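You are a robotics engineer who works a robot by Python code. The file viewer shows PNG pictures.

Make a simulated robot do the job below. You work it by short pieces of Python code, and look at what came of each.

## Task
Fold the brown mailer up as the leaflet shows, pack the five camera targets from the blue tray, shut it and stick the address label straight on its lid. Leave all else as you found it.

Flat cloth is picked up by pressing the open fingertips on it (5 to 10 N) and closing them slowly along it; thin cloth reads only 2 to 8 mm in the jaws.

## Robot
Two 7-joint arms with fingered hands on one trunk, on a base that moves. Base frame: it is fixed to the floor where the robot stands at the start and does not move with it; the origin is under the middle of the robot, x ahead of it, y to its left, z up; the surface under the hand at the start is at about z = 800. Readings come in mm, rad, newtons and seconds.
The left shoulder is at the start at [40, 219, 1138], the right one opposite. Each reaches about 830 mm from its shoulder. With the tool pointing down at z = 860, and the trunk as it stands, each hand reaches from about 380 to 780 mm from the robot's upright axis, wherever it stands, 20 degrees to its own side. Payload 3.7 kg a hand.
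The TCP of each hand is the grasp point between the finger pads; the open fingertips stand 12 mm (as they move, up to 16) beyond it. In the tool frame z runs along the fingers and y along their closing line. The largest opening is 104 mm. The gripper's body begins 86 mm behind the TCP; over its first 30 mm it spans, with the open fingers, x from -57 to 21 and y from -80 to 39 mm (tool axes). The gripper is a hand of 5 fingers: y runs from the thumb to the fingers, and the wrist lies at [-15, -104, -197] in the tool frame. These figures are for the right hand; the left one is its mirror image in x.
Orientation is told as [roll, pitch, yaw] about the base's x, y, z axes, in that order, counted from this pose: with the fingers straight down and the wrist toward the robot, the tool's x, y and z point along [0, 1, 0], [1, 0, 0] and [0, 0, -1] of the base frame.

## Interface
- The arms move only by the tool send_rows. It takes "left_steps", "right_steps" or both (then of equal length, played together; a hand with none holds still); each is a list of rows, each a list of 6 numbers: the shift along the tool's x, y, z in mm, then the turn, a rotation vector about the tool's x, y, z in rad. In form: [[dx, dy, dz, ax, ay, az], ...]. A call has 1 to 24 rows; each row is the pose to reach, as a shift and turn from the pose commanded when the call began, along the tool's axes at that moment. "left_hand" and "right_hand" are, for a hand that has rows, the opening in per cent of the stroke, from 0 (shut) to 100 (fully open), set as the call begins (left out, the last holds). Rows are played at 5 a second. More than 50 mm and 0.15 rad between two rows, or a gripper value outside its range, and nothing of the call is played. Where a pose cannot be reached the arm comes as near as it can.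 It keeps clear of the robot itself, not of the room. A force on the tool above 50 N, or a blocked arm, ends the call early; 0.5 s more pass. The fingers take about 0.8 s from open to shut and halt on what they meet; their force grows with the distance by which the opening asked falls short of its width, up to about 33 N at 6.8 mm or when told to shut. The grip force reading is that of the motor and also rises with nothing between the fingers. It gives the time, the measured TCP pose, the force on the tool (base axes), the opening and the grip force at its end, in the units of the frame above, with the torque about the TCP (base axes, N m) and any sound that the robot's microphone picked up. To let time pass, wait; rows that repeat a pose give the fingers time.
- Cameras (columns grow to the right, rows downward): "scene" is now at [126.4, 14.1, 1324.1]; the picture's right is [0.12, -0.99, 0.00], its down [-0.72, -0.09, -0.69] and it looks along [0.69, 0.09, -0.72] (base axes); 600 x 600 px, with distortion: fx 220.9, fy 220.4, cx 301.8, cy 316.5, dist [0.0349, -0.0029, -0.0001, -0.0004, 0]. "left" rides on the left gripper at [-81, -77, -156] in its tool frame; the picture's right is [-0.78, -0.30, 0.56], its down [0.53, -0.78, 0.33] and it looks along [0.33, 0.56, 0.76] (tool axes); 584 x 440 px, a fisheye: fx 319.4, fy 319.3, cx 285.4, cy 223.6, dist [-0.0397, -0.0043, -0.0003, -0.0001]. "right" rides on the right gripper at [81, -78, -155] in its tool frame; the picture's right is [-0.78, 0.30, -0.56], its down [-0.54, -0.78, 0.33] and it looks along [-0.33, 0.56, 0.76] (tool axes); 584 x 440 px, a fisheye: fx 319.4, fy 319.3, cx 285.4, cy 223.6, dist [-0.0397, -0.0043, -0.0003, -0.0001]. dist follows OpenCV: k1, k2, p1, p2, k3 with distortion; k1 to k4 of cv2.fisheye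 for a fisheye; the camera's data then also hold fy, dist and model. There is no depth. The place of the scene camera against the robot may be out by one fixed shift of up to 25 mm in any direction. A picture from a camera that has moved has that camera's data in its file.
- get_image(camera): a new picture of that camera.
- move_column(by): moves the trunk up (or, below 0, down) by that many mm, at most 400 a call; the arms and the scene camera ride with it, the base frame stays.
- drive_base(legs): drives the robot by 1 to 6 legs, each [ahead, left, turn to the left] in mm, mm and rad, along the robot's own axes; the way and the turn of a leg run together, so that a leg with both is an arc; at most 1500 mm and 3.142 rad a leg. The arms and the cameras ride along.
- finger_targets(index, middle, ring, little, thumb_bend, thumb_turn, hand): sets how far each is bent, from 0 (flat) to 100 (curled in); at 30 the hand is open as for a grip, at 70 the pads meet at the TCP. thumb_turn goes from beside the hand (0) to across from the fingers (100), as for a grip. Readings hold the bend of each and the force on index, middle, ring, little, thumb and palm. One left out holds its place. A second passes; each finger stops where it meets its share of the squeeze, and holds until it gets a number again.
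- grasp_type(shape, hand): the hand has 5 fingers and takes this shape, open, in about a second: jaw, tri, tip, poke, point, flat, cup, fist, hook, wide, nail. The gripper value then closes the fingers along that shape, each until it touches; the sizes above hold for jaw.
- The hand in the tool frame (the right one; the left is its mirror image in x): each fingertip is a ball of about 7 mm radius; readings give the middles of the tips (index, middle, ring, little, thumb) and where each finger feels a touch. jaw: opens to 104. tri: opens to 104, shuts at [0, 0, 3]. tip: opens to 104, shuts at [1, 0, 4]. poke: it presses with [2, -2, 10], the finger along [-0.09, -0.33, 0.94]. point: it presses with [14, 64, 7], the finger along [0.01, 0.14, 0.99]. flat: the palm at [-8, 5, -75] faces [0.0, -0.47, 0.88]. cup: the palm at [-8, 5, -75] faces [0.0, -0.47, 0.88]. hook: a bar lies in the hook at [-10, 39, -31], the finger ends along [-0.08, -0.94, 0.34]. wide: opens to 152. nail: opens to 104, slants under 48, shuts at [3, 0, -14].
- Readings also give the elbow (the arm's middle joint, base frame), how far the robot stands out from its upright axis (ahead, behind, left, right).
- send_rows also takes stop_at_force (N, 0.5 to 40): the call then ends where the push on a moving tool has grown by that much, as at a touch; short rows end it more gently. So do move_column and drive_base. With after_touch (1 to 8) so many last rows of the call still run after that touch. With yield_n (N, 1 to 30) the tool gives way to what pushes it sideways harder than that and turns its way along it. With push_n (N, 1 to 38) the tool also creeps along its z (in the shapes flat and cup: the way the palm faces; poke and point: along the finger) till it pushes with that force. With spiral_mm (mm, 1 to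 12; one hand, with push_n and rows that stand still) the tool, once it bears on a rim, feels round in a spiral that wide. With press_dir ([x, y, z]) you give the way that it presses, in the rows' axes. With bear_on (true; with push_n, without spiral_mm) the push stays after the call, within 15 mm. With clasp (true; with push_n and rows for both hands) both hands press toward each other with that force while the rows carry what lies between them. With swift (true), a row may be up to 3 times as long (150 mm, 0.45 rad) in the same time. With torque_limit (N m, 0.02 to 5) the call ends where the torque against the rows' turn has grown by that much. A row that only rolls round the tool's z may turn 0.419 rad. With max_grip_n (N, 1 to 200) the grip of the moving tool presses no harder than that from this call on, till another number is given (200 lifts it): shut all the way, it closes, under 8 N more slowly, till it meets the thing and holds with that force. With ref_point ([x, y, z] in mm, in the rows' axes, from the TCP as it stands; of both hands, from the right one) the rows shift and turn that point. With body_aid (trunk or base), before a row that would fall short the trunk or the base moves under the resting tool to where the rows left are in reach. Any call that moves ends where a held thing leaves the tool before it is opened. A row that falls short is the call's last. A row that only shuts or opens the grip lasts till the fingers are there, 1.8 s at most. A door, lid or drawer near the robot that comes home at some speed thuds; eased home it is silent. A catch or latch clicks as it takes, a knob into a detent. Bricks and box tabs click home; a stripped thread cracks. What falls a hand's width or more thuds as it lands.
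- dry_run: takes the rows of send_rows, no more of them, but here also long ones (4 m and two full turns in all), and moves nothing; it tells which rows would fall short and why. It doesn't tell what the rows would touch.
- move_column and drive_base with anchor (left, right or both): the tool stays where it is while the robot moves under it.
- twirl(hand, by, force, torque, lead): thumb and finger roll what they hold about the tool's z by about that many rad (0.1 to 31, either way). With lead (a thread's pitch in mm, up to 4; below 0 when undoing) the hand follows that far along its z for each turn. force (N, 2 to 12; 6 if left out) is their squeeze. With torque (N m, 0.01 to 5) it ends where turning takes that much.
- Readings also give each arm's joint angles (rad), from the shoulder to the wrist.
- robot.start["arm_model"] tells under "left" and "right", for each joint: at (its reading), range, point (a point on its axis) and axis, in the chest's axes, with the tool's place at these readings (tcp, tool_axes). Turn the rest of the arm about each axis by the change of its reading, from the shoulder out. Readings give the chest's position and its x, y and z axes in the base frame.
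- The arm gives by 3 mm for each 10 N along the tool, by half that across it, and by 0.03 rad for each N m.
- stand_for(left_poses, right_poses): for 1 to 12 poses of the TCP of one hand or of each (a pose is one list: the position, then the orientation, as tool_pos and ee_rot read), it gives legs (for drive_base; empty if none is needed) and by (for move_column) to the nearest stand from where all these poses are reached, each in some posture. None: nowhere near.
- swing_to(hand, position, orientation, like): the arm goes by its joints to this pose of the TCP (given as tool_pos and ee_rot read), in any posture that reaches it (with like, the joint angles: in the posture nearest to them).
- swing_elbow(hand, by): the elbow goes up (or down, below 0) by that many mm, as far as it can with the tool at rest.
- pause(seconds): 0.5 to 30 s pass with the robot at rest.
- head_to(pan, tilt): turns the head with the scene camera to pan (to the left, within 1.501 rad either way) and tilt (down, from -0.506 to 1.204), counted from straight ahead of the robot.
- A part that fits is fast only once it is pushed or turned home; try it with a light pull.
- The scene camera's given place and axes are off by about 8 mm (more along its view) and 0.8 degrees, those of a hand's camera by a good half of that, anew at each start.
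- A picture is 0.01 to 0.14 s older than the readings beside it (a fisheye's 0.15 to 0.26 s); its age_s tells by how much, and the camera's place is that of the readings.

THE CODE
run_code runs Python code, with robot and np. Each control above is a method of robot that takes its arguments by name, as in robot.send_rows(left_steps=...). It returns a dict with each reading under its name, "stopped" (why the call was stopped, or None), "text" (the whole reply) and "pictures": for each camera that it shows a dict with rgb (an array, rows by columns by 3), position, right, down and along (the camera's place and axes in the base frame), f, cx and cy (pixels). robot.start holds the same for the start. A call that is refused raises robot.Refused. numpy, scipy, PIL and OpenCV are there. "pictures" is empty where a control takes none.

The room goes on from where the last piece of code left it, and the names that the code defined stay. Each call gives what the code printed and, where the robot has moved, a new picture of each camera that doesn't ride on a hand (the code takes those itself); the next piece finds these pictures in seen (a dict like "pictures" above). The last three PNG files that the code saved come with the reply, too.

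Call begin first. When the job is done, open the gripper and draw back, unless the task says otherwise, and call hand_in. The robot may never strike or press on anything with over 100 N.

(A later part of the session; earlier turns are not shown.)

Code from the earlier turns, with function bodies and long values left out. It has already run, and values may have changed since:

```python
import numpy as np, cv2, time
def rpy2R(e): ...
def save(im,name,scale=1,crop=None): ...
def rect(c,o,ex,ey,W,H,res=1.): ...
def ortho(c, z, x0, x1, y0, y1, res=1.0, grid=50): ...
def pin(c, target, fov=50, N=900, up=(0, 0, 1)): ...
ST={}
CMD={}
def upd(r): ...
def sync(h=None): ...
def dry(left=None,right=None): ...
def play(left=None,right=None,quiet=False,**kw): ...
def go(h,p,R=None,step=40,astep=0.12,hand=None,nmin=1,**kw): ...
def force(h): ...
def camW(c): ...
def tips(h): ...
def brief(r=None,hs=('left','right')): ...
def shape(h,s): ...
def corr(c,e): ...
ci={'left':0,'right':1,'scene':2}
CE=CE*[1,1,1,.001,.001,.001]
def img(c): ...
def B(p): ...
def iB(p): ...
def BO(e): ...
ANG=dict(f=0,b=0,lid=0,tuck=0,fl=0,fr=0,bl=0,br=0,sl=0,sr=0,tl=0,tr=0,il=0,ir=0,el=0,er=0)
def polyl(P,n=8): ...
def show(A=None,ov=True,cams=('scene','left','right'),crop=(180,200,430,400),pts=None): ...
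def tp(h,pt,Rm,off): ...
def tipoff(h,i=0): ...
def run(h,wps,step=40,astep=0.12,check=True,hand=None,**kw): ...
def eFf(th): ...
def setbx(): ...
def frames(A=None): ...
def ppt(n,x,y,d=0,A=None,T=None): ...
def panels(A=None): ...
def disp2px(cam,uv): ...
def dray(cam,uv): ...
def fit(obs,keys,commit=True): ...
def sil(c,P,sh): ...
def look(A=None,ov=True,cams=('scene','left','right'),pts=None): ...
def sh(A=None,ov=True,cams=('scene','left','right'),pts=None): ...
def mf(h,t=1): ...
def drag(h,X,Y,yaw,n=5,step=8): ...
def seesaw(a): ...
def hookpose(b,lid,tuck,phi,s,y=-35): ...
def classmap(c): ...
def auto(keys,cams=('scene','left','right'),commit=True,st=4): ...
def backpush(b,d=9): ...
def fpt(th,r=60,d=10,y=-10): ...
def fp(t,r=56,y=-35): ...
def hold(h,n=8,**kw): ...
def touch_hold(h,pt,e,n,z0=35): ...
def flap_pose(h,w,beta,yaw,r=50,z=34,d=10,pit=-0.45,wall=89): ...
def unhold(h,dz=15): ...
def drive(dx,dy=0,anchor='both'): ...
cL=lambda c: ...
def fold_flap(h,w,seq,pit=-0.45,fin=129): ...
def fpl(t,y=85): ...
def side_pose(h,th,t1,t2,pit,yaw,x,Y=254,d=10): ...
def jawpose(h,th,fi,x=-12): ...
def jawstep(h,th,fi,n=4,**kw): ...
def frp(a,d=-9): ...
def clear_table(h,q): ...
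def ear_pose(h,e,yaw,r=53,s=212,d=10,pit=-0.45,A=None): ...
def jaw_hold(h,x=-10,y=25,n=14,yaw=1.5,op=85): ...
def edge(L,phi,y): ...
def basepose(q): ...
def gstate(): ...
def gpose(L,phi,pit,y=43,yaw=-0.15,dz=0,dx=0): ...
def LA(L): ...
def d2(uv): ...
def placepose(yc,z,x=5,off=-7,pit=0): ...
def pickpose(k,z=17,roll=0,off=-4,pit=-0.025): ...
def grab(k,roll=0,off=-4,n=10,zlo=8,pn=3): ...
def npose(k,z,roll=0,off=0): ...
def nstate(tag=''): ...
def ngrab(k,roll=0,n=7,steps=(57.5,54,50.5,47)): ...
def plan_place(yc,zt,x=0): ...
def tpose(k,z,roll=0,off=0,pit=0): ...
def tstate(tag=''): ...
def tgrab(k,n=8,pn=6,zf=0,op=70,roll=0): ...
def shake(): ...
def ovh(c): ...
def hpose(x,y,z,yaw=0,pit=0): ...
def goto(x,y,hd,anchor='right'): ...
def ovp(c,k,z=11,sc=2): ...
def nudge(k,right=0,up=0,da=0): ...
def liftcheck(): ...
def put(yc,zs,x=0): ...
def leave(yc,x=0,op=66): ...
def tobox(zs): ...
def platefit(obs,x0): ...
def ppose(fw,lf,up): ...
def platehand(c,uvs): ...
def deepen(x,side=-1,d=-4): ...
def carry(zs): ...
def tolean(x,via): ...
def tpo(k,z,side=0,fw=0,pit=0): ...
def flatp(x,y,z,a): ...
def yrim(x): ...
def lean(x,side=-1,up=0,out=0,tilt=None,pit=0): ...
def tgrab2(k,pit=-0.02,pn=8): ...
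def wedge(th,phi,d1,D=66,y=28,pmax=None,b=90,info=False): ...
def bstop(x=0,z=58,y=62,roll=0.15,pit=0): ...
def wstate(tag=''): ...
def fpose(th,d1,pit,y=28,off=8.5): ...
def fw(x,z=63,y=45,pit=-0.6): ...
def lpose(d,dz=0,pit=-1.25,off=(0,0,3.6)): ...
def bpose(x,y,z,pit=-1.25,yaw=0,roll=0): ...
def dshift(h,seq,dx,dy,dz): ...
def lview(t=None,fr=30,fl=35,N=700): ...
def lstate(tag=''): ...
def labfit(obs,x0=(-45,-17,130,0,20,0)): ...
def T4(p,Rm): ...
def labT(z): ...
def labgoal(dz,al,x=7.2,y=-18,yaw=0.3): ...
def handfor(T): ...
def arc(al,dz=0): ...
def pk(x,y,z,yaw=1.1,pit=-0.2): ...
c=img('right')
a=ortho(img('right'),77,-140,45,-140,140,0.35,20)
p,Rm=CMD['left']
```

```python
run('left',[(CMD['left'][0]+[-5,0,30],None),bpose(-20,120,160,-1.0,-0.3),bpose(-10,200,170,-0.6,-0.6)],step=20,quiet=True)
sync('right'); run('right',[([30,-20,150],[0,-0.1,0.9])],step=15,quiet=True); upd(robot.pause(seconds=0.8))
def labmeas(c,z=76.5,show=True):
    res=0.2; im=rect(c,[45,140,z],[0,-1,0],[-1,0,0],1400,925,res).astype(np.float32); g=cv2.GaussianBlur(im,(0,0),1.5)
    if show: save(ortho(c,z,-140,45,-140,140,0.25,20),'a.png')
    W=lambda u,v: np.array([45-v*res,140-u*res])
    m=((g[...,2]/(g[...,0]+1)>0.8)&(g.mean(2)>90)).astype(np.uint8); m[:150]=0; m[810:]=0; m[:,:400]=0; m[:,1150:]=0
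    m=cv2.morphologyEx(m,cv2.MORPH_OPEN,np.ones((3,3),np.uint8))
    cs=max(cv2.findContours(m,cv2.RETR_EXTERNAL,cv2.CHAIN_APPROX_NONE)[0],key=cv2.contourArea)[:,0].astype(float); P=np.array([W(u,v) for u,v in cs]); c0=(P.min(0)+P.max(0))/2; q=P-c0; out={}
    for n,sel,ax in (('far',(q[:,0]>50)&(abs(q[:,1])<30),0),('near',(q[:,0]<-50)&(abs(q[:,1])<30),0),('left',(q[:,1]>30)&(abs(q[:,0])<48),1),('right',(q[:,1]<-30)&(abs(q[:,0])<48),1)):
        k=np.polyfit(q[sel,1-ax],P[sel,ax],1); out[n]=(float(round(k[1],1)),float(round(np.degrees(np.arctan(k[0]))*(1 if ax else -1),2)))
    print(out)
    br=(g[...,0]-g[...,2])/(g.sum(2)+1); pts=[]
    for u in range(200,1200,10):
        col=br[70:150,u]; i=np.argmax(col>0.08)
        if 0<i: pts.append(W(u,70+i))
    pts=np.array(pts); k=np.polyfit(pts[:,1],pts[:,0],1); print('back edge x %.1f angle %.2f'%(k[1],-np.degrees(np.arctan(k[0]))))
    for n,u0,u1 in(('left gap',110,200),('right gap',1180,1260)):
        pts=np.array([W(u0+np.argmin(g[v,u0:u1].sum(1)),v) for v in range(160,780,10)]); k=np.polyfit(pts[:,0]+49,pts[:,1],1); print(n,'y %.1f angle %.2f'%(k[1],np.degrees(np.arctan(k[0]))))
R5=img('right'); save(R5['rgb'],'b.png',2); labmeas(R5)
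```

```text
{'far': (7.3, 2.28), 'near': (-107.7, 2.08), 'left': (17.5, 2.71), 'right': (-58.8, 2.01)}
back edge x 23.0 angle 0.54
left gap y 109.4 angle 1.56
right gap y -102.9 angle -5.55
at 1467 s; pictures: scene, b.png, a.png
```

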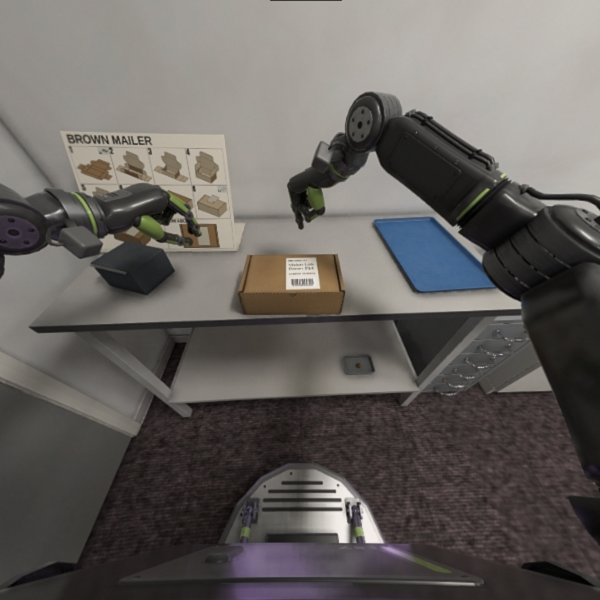

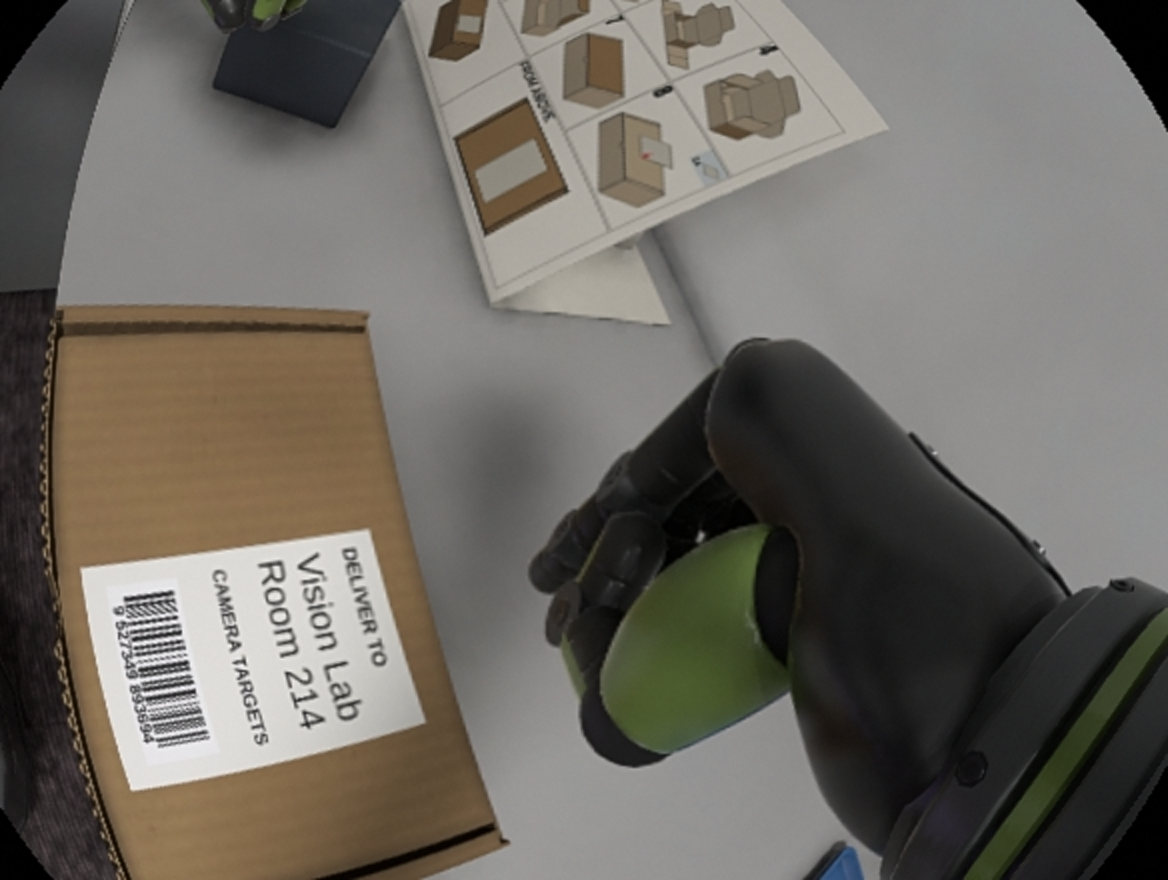

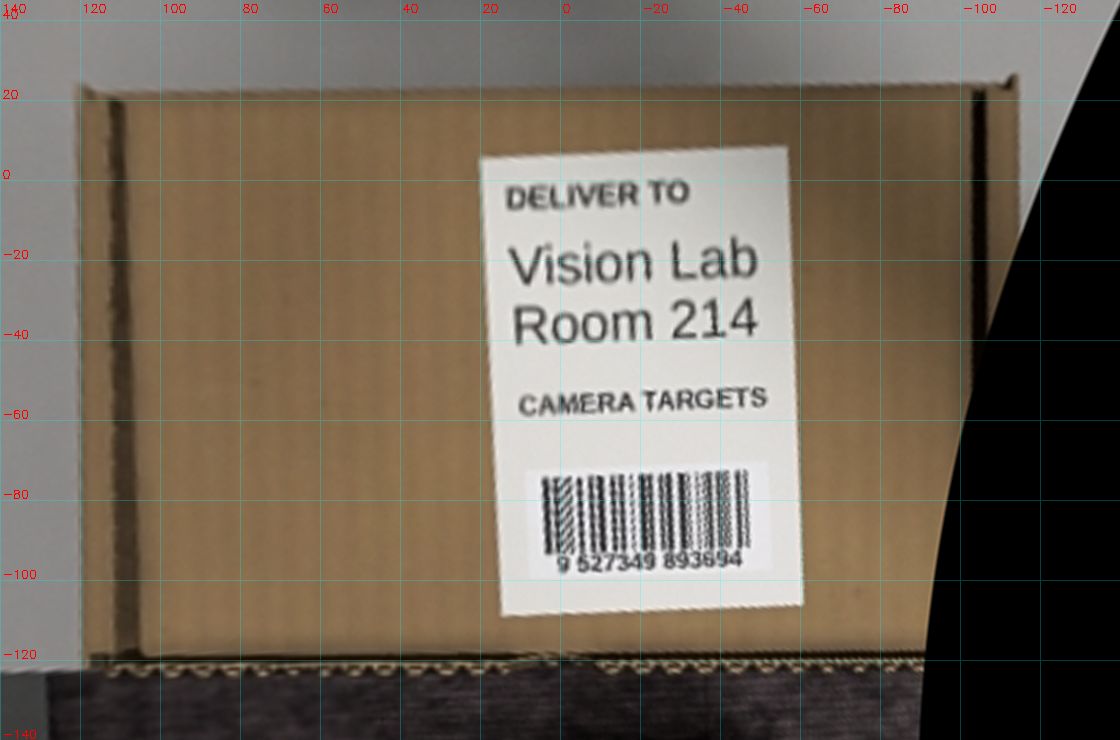

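```python
def pk(x,y,z,yaw=0.9,pit=-0.2): return tp('right',[x,y,z],rpy2R([0,pit,yaw]),ST['right_fingertips'][0])
sync('right'); run('right',[pk(-92,-22,105)],step=15,quiet=True); sync('right')
run('right',[pk(-92,-22,90)],step=3,quiet=True); print(tips('right')[0].round(1))
for i in range(14):
    go('right',CMD['right'][0]+[0,0,-0.8],quiet=True)
    if ST['right_finger forces'][0]>0.35: break
print(tips('right')[0].round(1),ST['right_finger forces'])
a=ortho(img('right'),76.5,-140,45,-100,60,0.3,20)
go('right',CMD['right'][0]+[0.5,3.5,0],step=1,quiet=True); print(tips('right')[0].round(1),ST['right_finger forces'],force('right').round(1))
b=ortho(img('right'),76.5,-140,45,-100,60,0.3,20); save(np.hstack([a,b]),'b.png')
go('right',CMD['right'][0]+[0,0,20],step=4,quiet=True)
run('right',[([30,-35,160],[0,-0.1,0.9])],step=15,quiet=True); upd(robot.pause(seconds=0.8)); labmeas(img('right'))
```

```text
[-91.3 -22.   88.3]
[-92.2 -22.4  80.3] [1.1, 0.0, 0.1, 0.0, 0.2, 0.0]
[-91.2 -21.   79.3] [2.7, 0.0, 0.0, 0.0, 0.1, 0.0] [ 1.1 -0.9  1.9]
{'far': (6.2, 2.19), 'near': (-108.5, 1.99), 'left': (16.8, 2.72), 'right': (-59.4, 2.09)}
back edge x 22.0 angle 0.50
left gap y 108.6 angle 1.35
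right gap y -106.6 angle 2.33
at 1482 s; pictures: scene, b.png, a.png
```

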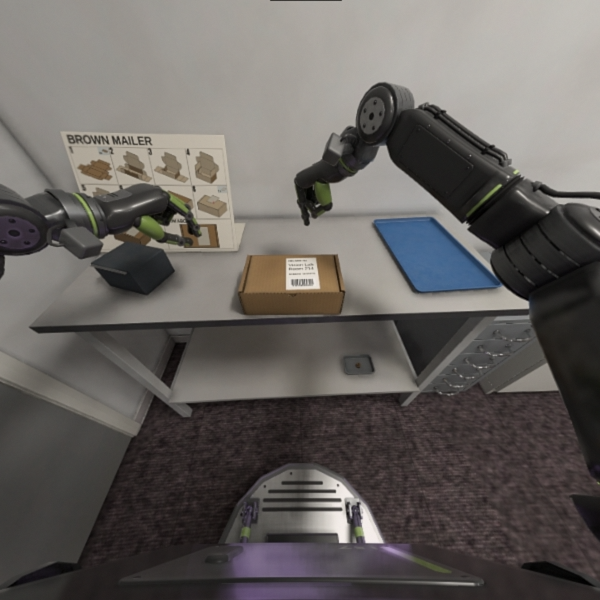

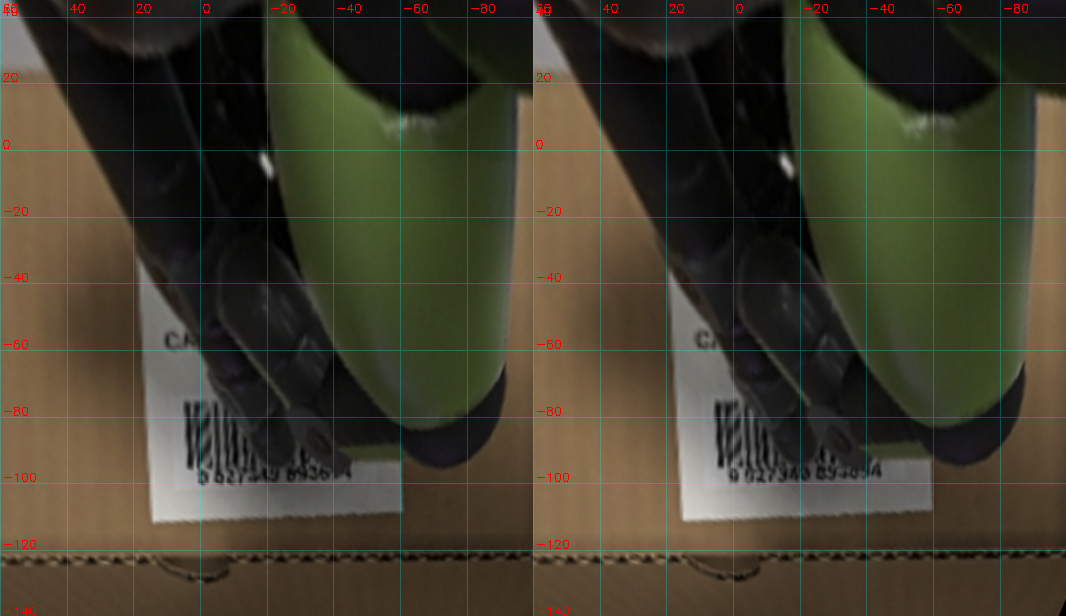

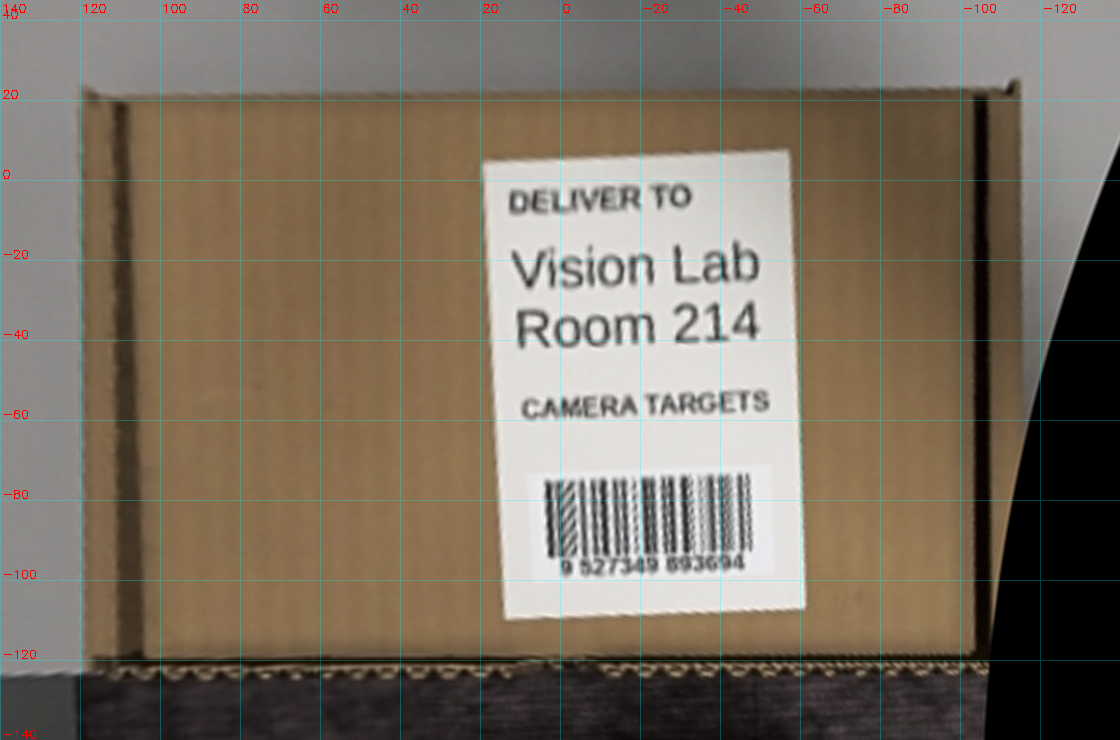

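```python
shape('right','tri'); play(right=[CMD['right']]*4,right_hand=12,max_grip_n=15,quiet=True); print(ST['right_fingertips'],ST['right_finger forces']); sync('right')
LCEN=np.array([-50.5,-21])
def press(dx,dy,n=9):
    q=lambda z: tp('right',[*(LCEN+[dx-0.04*dy,dy+0.04*dx]),z],rpy2R([0,-0.02,0.7]),[0,0,3.6])
    run('right',[q(100)],step=15,quiet=True); sync('right')
    run('right',[q(90)],step=5,quiet=True,check=False)
    run('right',[q(76)],step=2,stop_at_force=2.5,quiet=True,check=False)
    r=play(right=[CMD['right']]*9,push_n=n,quiet=True); print((dx,dy),force('right').round(1),ST['right_finger forces'],tips('right')[[0,1,4],2].round(1))
    sync('right'); go('right',CMD['right'][0]+[0,0,20],step=5,quiet=True); sync('right')
for dx,dy in((0,0),(36,17),(36,-17),(0,-19),(-36,-17),(-36,17),(0,19)): press(dx,dy)
run('right',[([30,-35,160],[0,-0.1,0.9])],step=15,hand=60,quiet=True); upd(robot.pause(seconds=0.8)); labmeas(img('right'))
```

```text
[[8.9, 13.2, 5.0], [-9.3, 13.1, 3.9], [-24.6, -7.5, -56.0], [-36.9, -8.3, -61.9], [-0.2, -13.6, 2.9]] [0.0, 0.0, 0.0, 0.0, 0.0, 0.1]
STOPPED: stopped in row 6 (right hand): the force on the tool changed by as much as was asked; the commanded pose now lies on the row's line, as far along as the tool got
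(0, 0) [-0.7  0.7  8.5] [0.0, 2.6, 0.0, 0.0, 5.4, 0.1] [80.6 81.6 82.1]
STOPPED: stopped in row 5 (right hand): the force on the tool changed by as much as was asked; the commanded pose now lies on the row's line, as far along as the tool got
(36, 17) [-0.3 -0.6  9.2] [0.0, 0.1, 0.1, 0.1, 9.3, 0.1] [82.1 83.1 83.6]
STOPPED: stopped in row 6 (right hand): the force on the tool changed by as much as was asked; the commanded pose now lies on the row's line, as far along as the tool got
(36, -17) [-0.2 -0.7  9. ] [0.1, 0.8, 0.0, 0.0, 8.4, 0.1] [83.2 84.2 83.9]
STOPPED: stopped in row 5 (right hand): the force on the tool changed by as much as was asked; the commanded pose now lies on the row's line, as far along as the tool got
(0, -19) [-1.4 -0.4  8.8] [0.0, 1.8, 0.0, 0.0, 7.6, 0.0] [81.3 81.7 82.8]
STOPPED: stopped in row 7 (right hand): the force on the tool changed by as much as was asked; the commanded pose now lies on the row's line, as far along as the tool got
(-36, -17) [-0.3 -0.4  9.7] [3.4, 2.0, 0.0, 0.1, 4.0, 0.0] [82.2 82.  81.6]
STOPPED: stopped in row 6 (right hand): the force on the tool changed by as much as was asked; the commanded pose now lies on the row's line, as far along as the tool got
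(-36, 17) [-0.2 -1.8  8. ] [2.6, 0.3, 0.0, 0.1, 5.5, 0.0] [81.2 81.8 80.9]
STOPPED: stopped in row 6 (right hand): the force on the tool changed by as much as was asked; the commanded pose now lies on the row's line, as far along as the tool got
(0, 19) [-0.9 -1.6  7.9] [0.8, 0.8, 0.0, 0.0, 6.6, 0.0] [82.  81.6 82.3]
{'far': (7.3, 2.15), 'near': (-107.1, 1.95), 'left': (17.5, 2.67), 'right': (-58.6, 2.04)}
back edge x 23.2 angle 0.39
left gap y 109.3 angle 1.26
right gap y -106.0 angle 2.80
at 1537 s; pictures: scene, a.png
```

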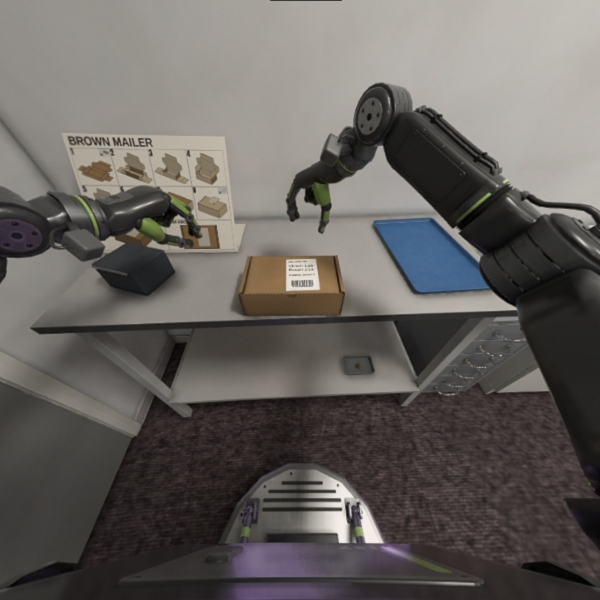

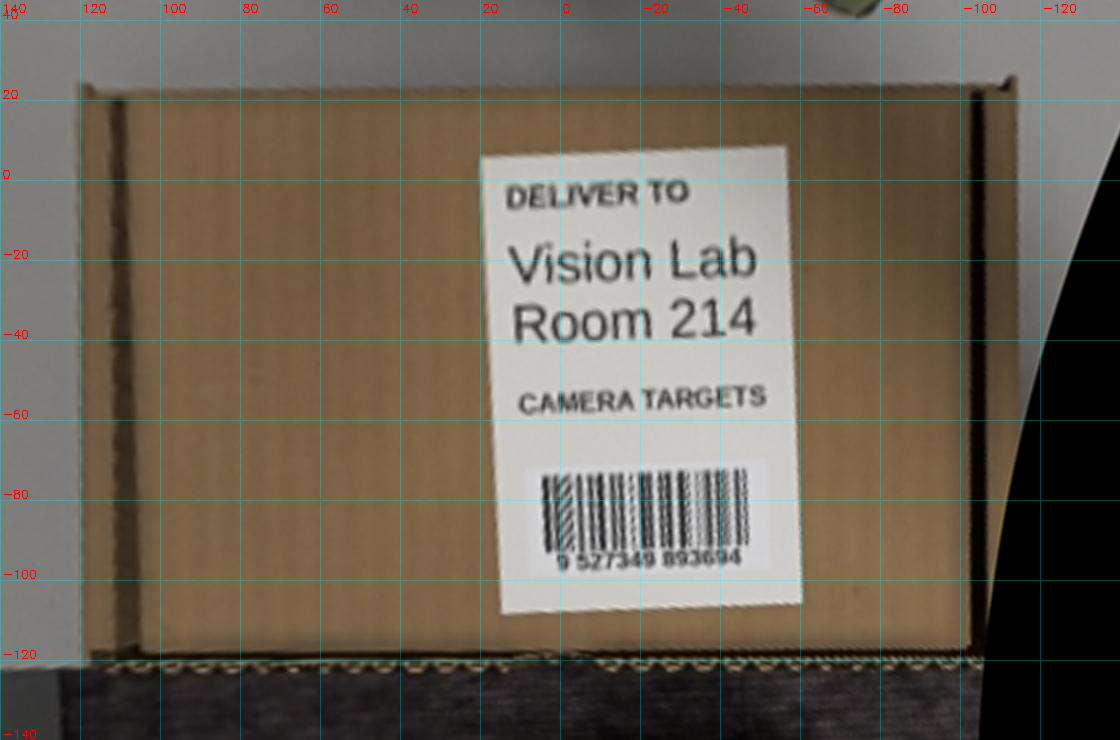

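```python
ANG.update(X=-49.5,Y=2.5,yaw=0.4); setbx(); sync()
run('left',[bpose(-10,260,200,-0.4,-0.9)],step=25,quiet=True)
play(right=[CMD['right']]*4,right_hand=20,quiet=True)
way=[(B([-40,-40,190]),BO([0,-0.2,0.5])),fw(-100,130,25,-0.5),fw(-100,48,25,-0.55)]
print(dry(right=way+[fw(-50,48,25,-0.55)])[:300])
run('right',way,step=20,quiet=True); sync('right')
run('right',[fw(-52,48,25,-0.55)],step=4,stop_at_force=5,quiet=True); wstate('pushed')
run('right',[fw(-75,50,25,-0.55),fw(-85,130,25,-0.45),([-40,-120,190],[0,-0.2,0.6]),([0,-220,130],[0,-0.4,1.2])],step=20,quiet=True)
upd(robot.pause(seconds=2)); ANG['X']+=29; setbx()
look(); auto(['X','Y','yaw','f','b','lid']); sh()
```

```text
every row is in reach
right fingertips at the last pose, as now bent (base frame): [[529.0, -47.0, 846.0], [523.0, -63.0, 846.0], [469.0, -62.0, 885.0], [462.0, -71.0, 889.0], [497.0, -45.0, 829.0]]
pushed F [-0.2  0.7  0.2] ff 0.0 0.6 0.0 tips [[-49.7, 32.1, 45.4], [-50.0, 14.5, 46.3], [-81.8, 23.6, 27.2]]
{'X': -12.0, 'Y': 3.5, 'yaw': 1.0, 'f': 89.5, 'b': 91.4, 'lid': 90.6} loss 57583 -> 54042
at 1554 s; pictures: scene, scene.png, left.png, right.png
```

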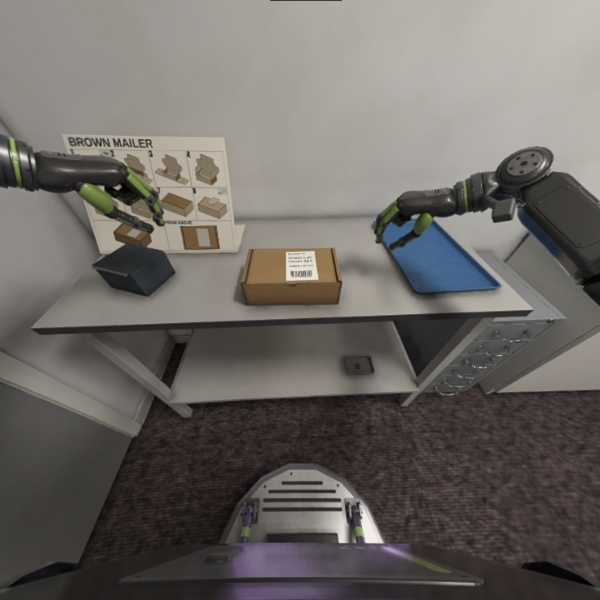

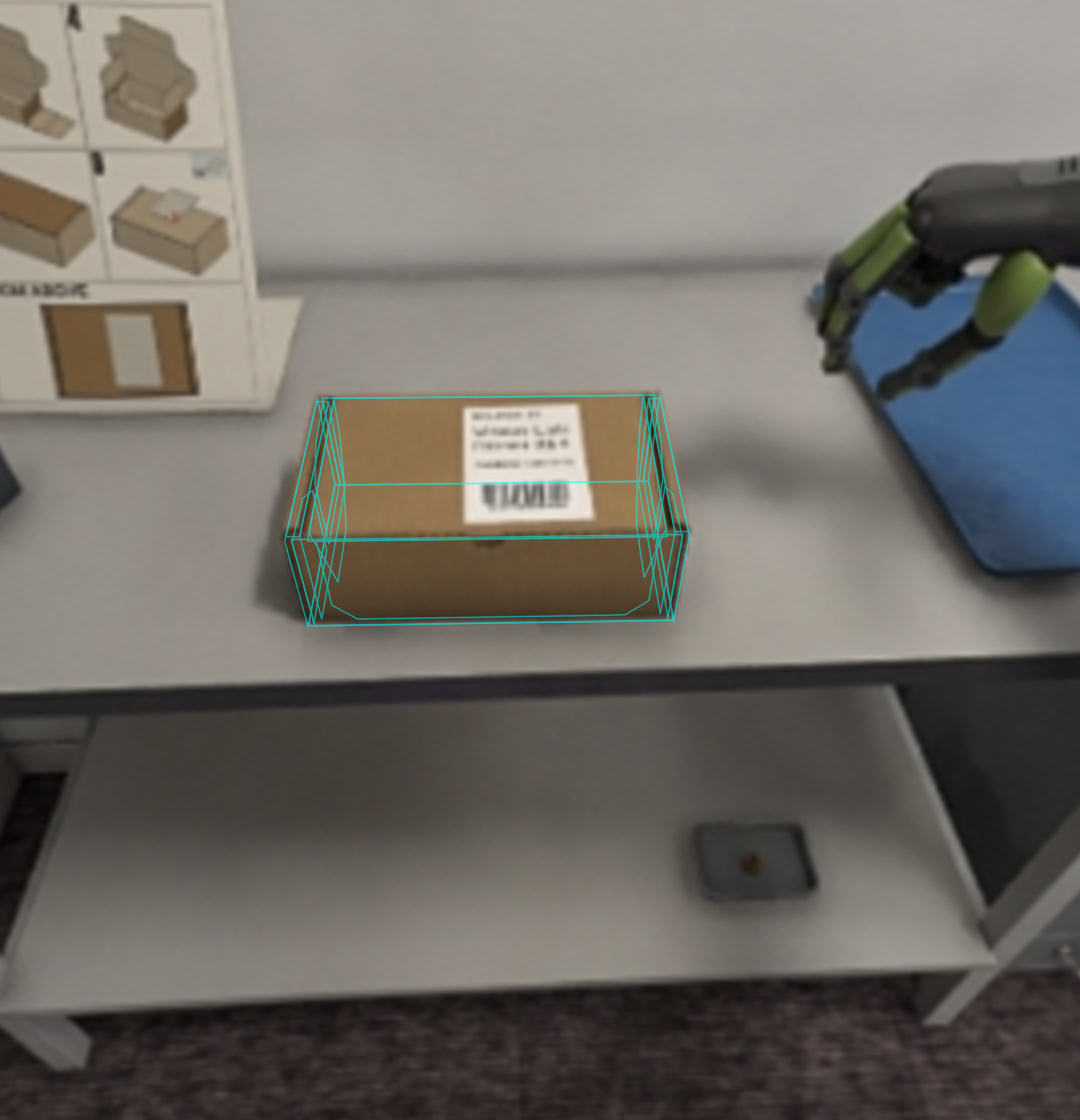

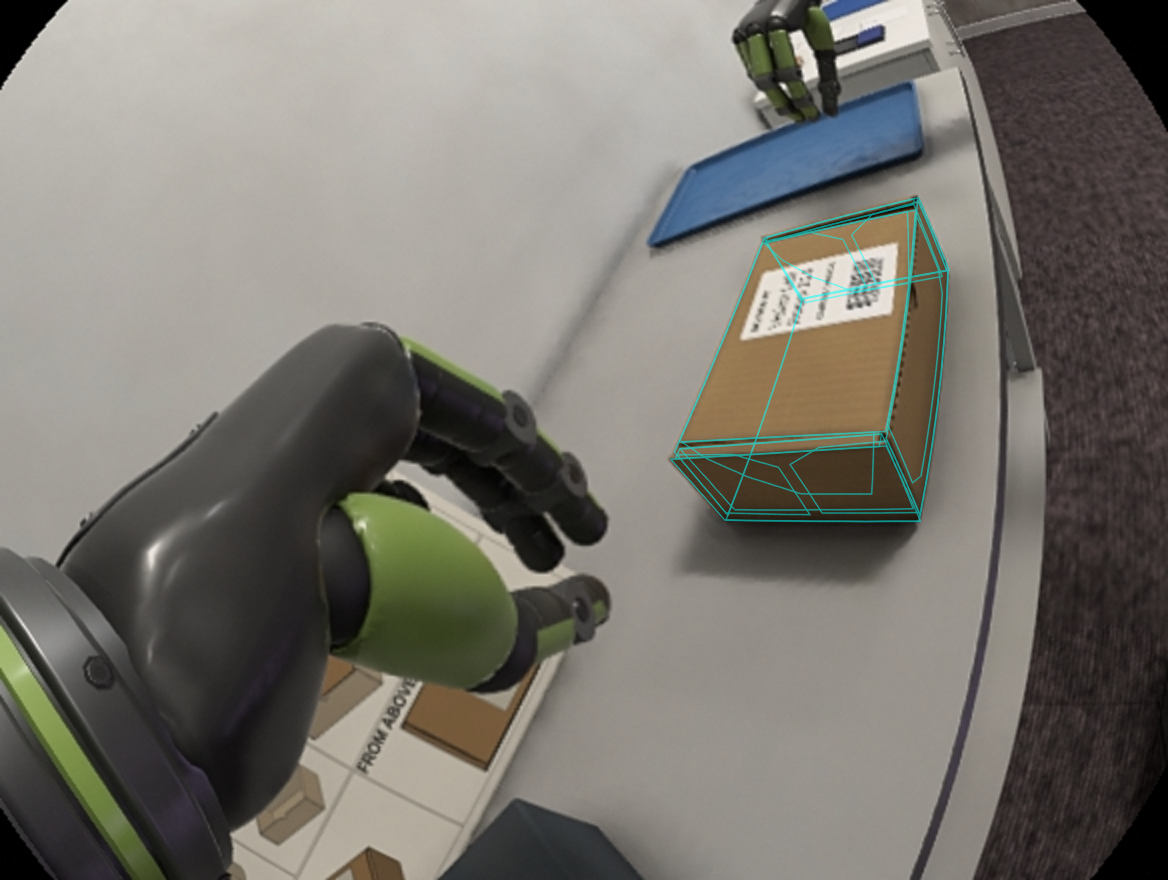

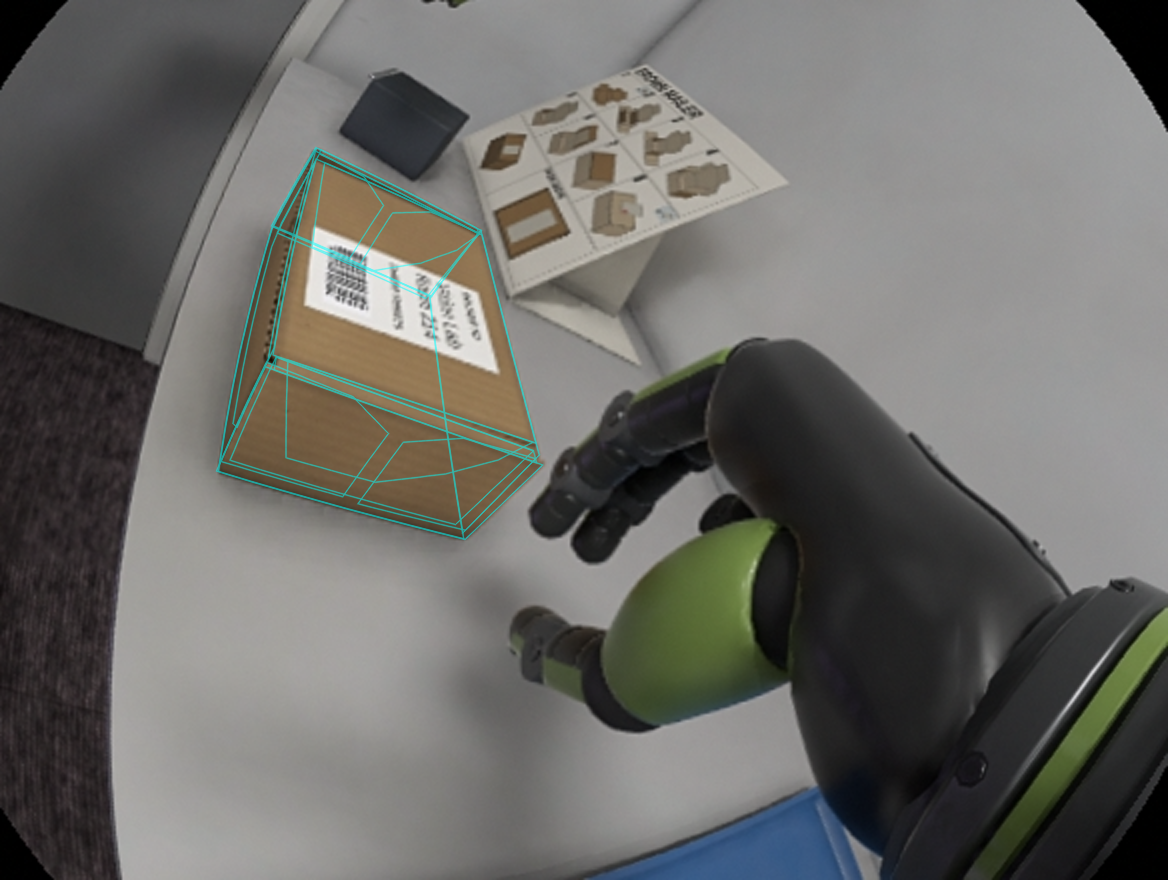

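```python
sync()
run('right',[([-20,-240,190],[0,-0.2,0.7])],step=25,hand=100,quiet=True); run('left',[([-50,270,210],[0,-0.3,-0.5])],step=25,hand=100,quiet=True)
r=upd(robot.move_column(by=120)); sync(); print(r['stopped'])
goto(-680,-20,0,anchor=None)
shape('left','jaw'); shape('right','jaw'); sync()
s1=img('scene'); upd(robot.pause(seconds=25)); s2=img('scene'); brief()
s0=corr(camW(robot.start['pictures']['scene']),CE[ci['scene']])
save(np.vstack([ortho(s,8,-160,400,-620,640,1.0,100) for s in (s0,s2)]),'a.png')
save(np.hstack([pin(s,[-12,0,50],28,600) for s in (s1,s2)]),'b.png')
```

```text
None
drive None [-684.  -23.] 0.1
t=1588.0
 left p=[-132.   271.2  328.4] rpy=[0.0, -0.3, -0.49] F=[0.  0.9 0.4] w=102.8 ff=[0.0, 0.0, 0.0, 0.1, 0.0, 0.1] err=0.0
 right p=[ -99.4 -241.4  308.8] rpy=[-0.01, -0.2, 0.7] F=[-0.2  0.  -0.2] w=98.6 ff=[0.0, 0.1, 0.0, 0.0, 0.0, 0.0] err=0.1
at 1588 s; pictures: scene, a.png, b.png
```

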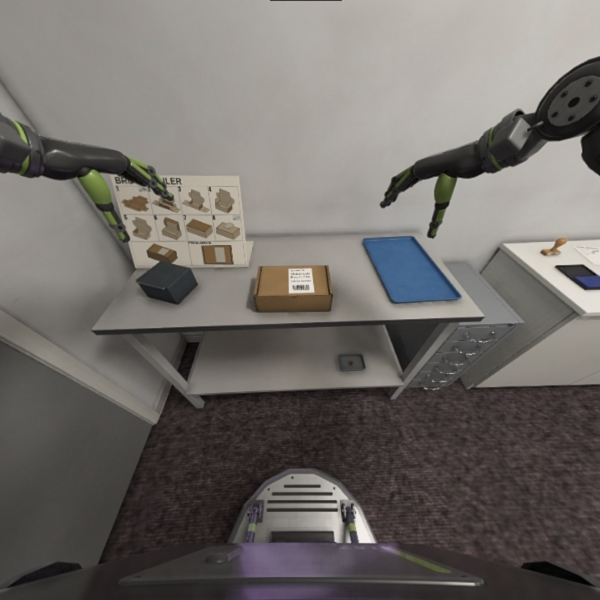

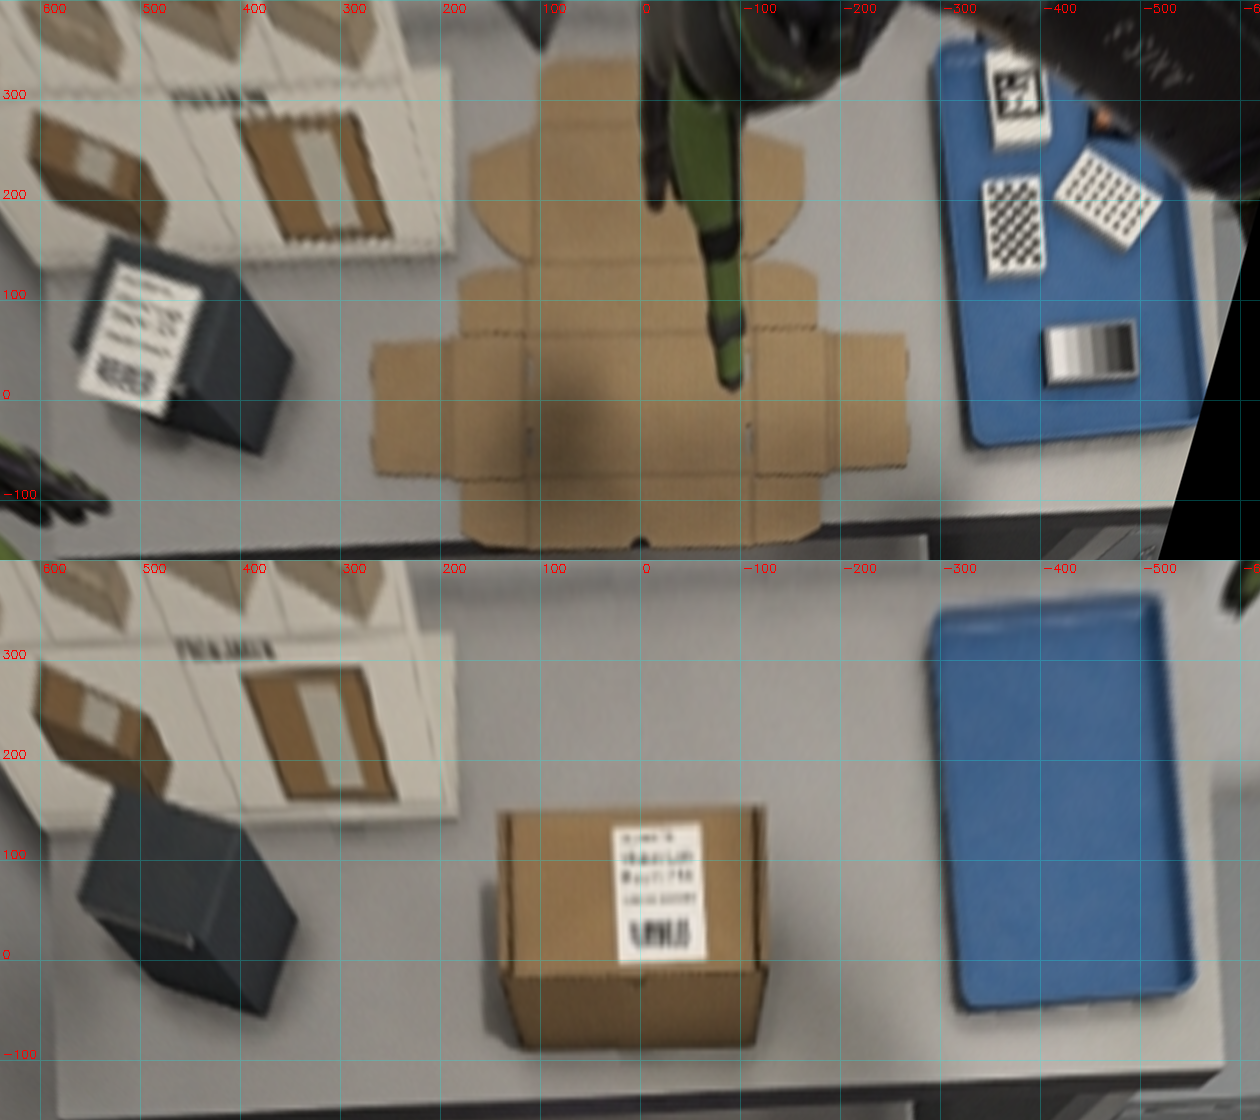

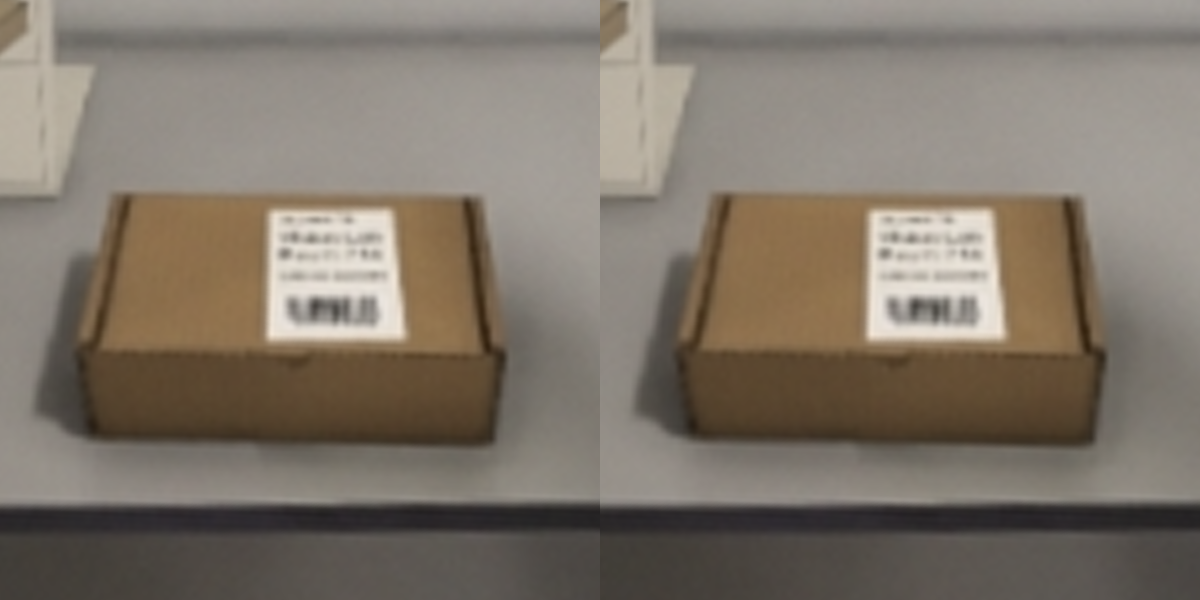

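Request:
hand_in()

```text
Handed in.
```

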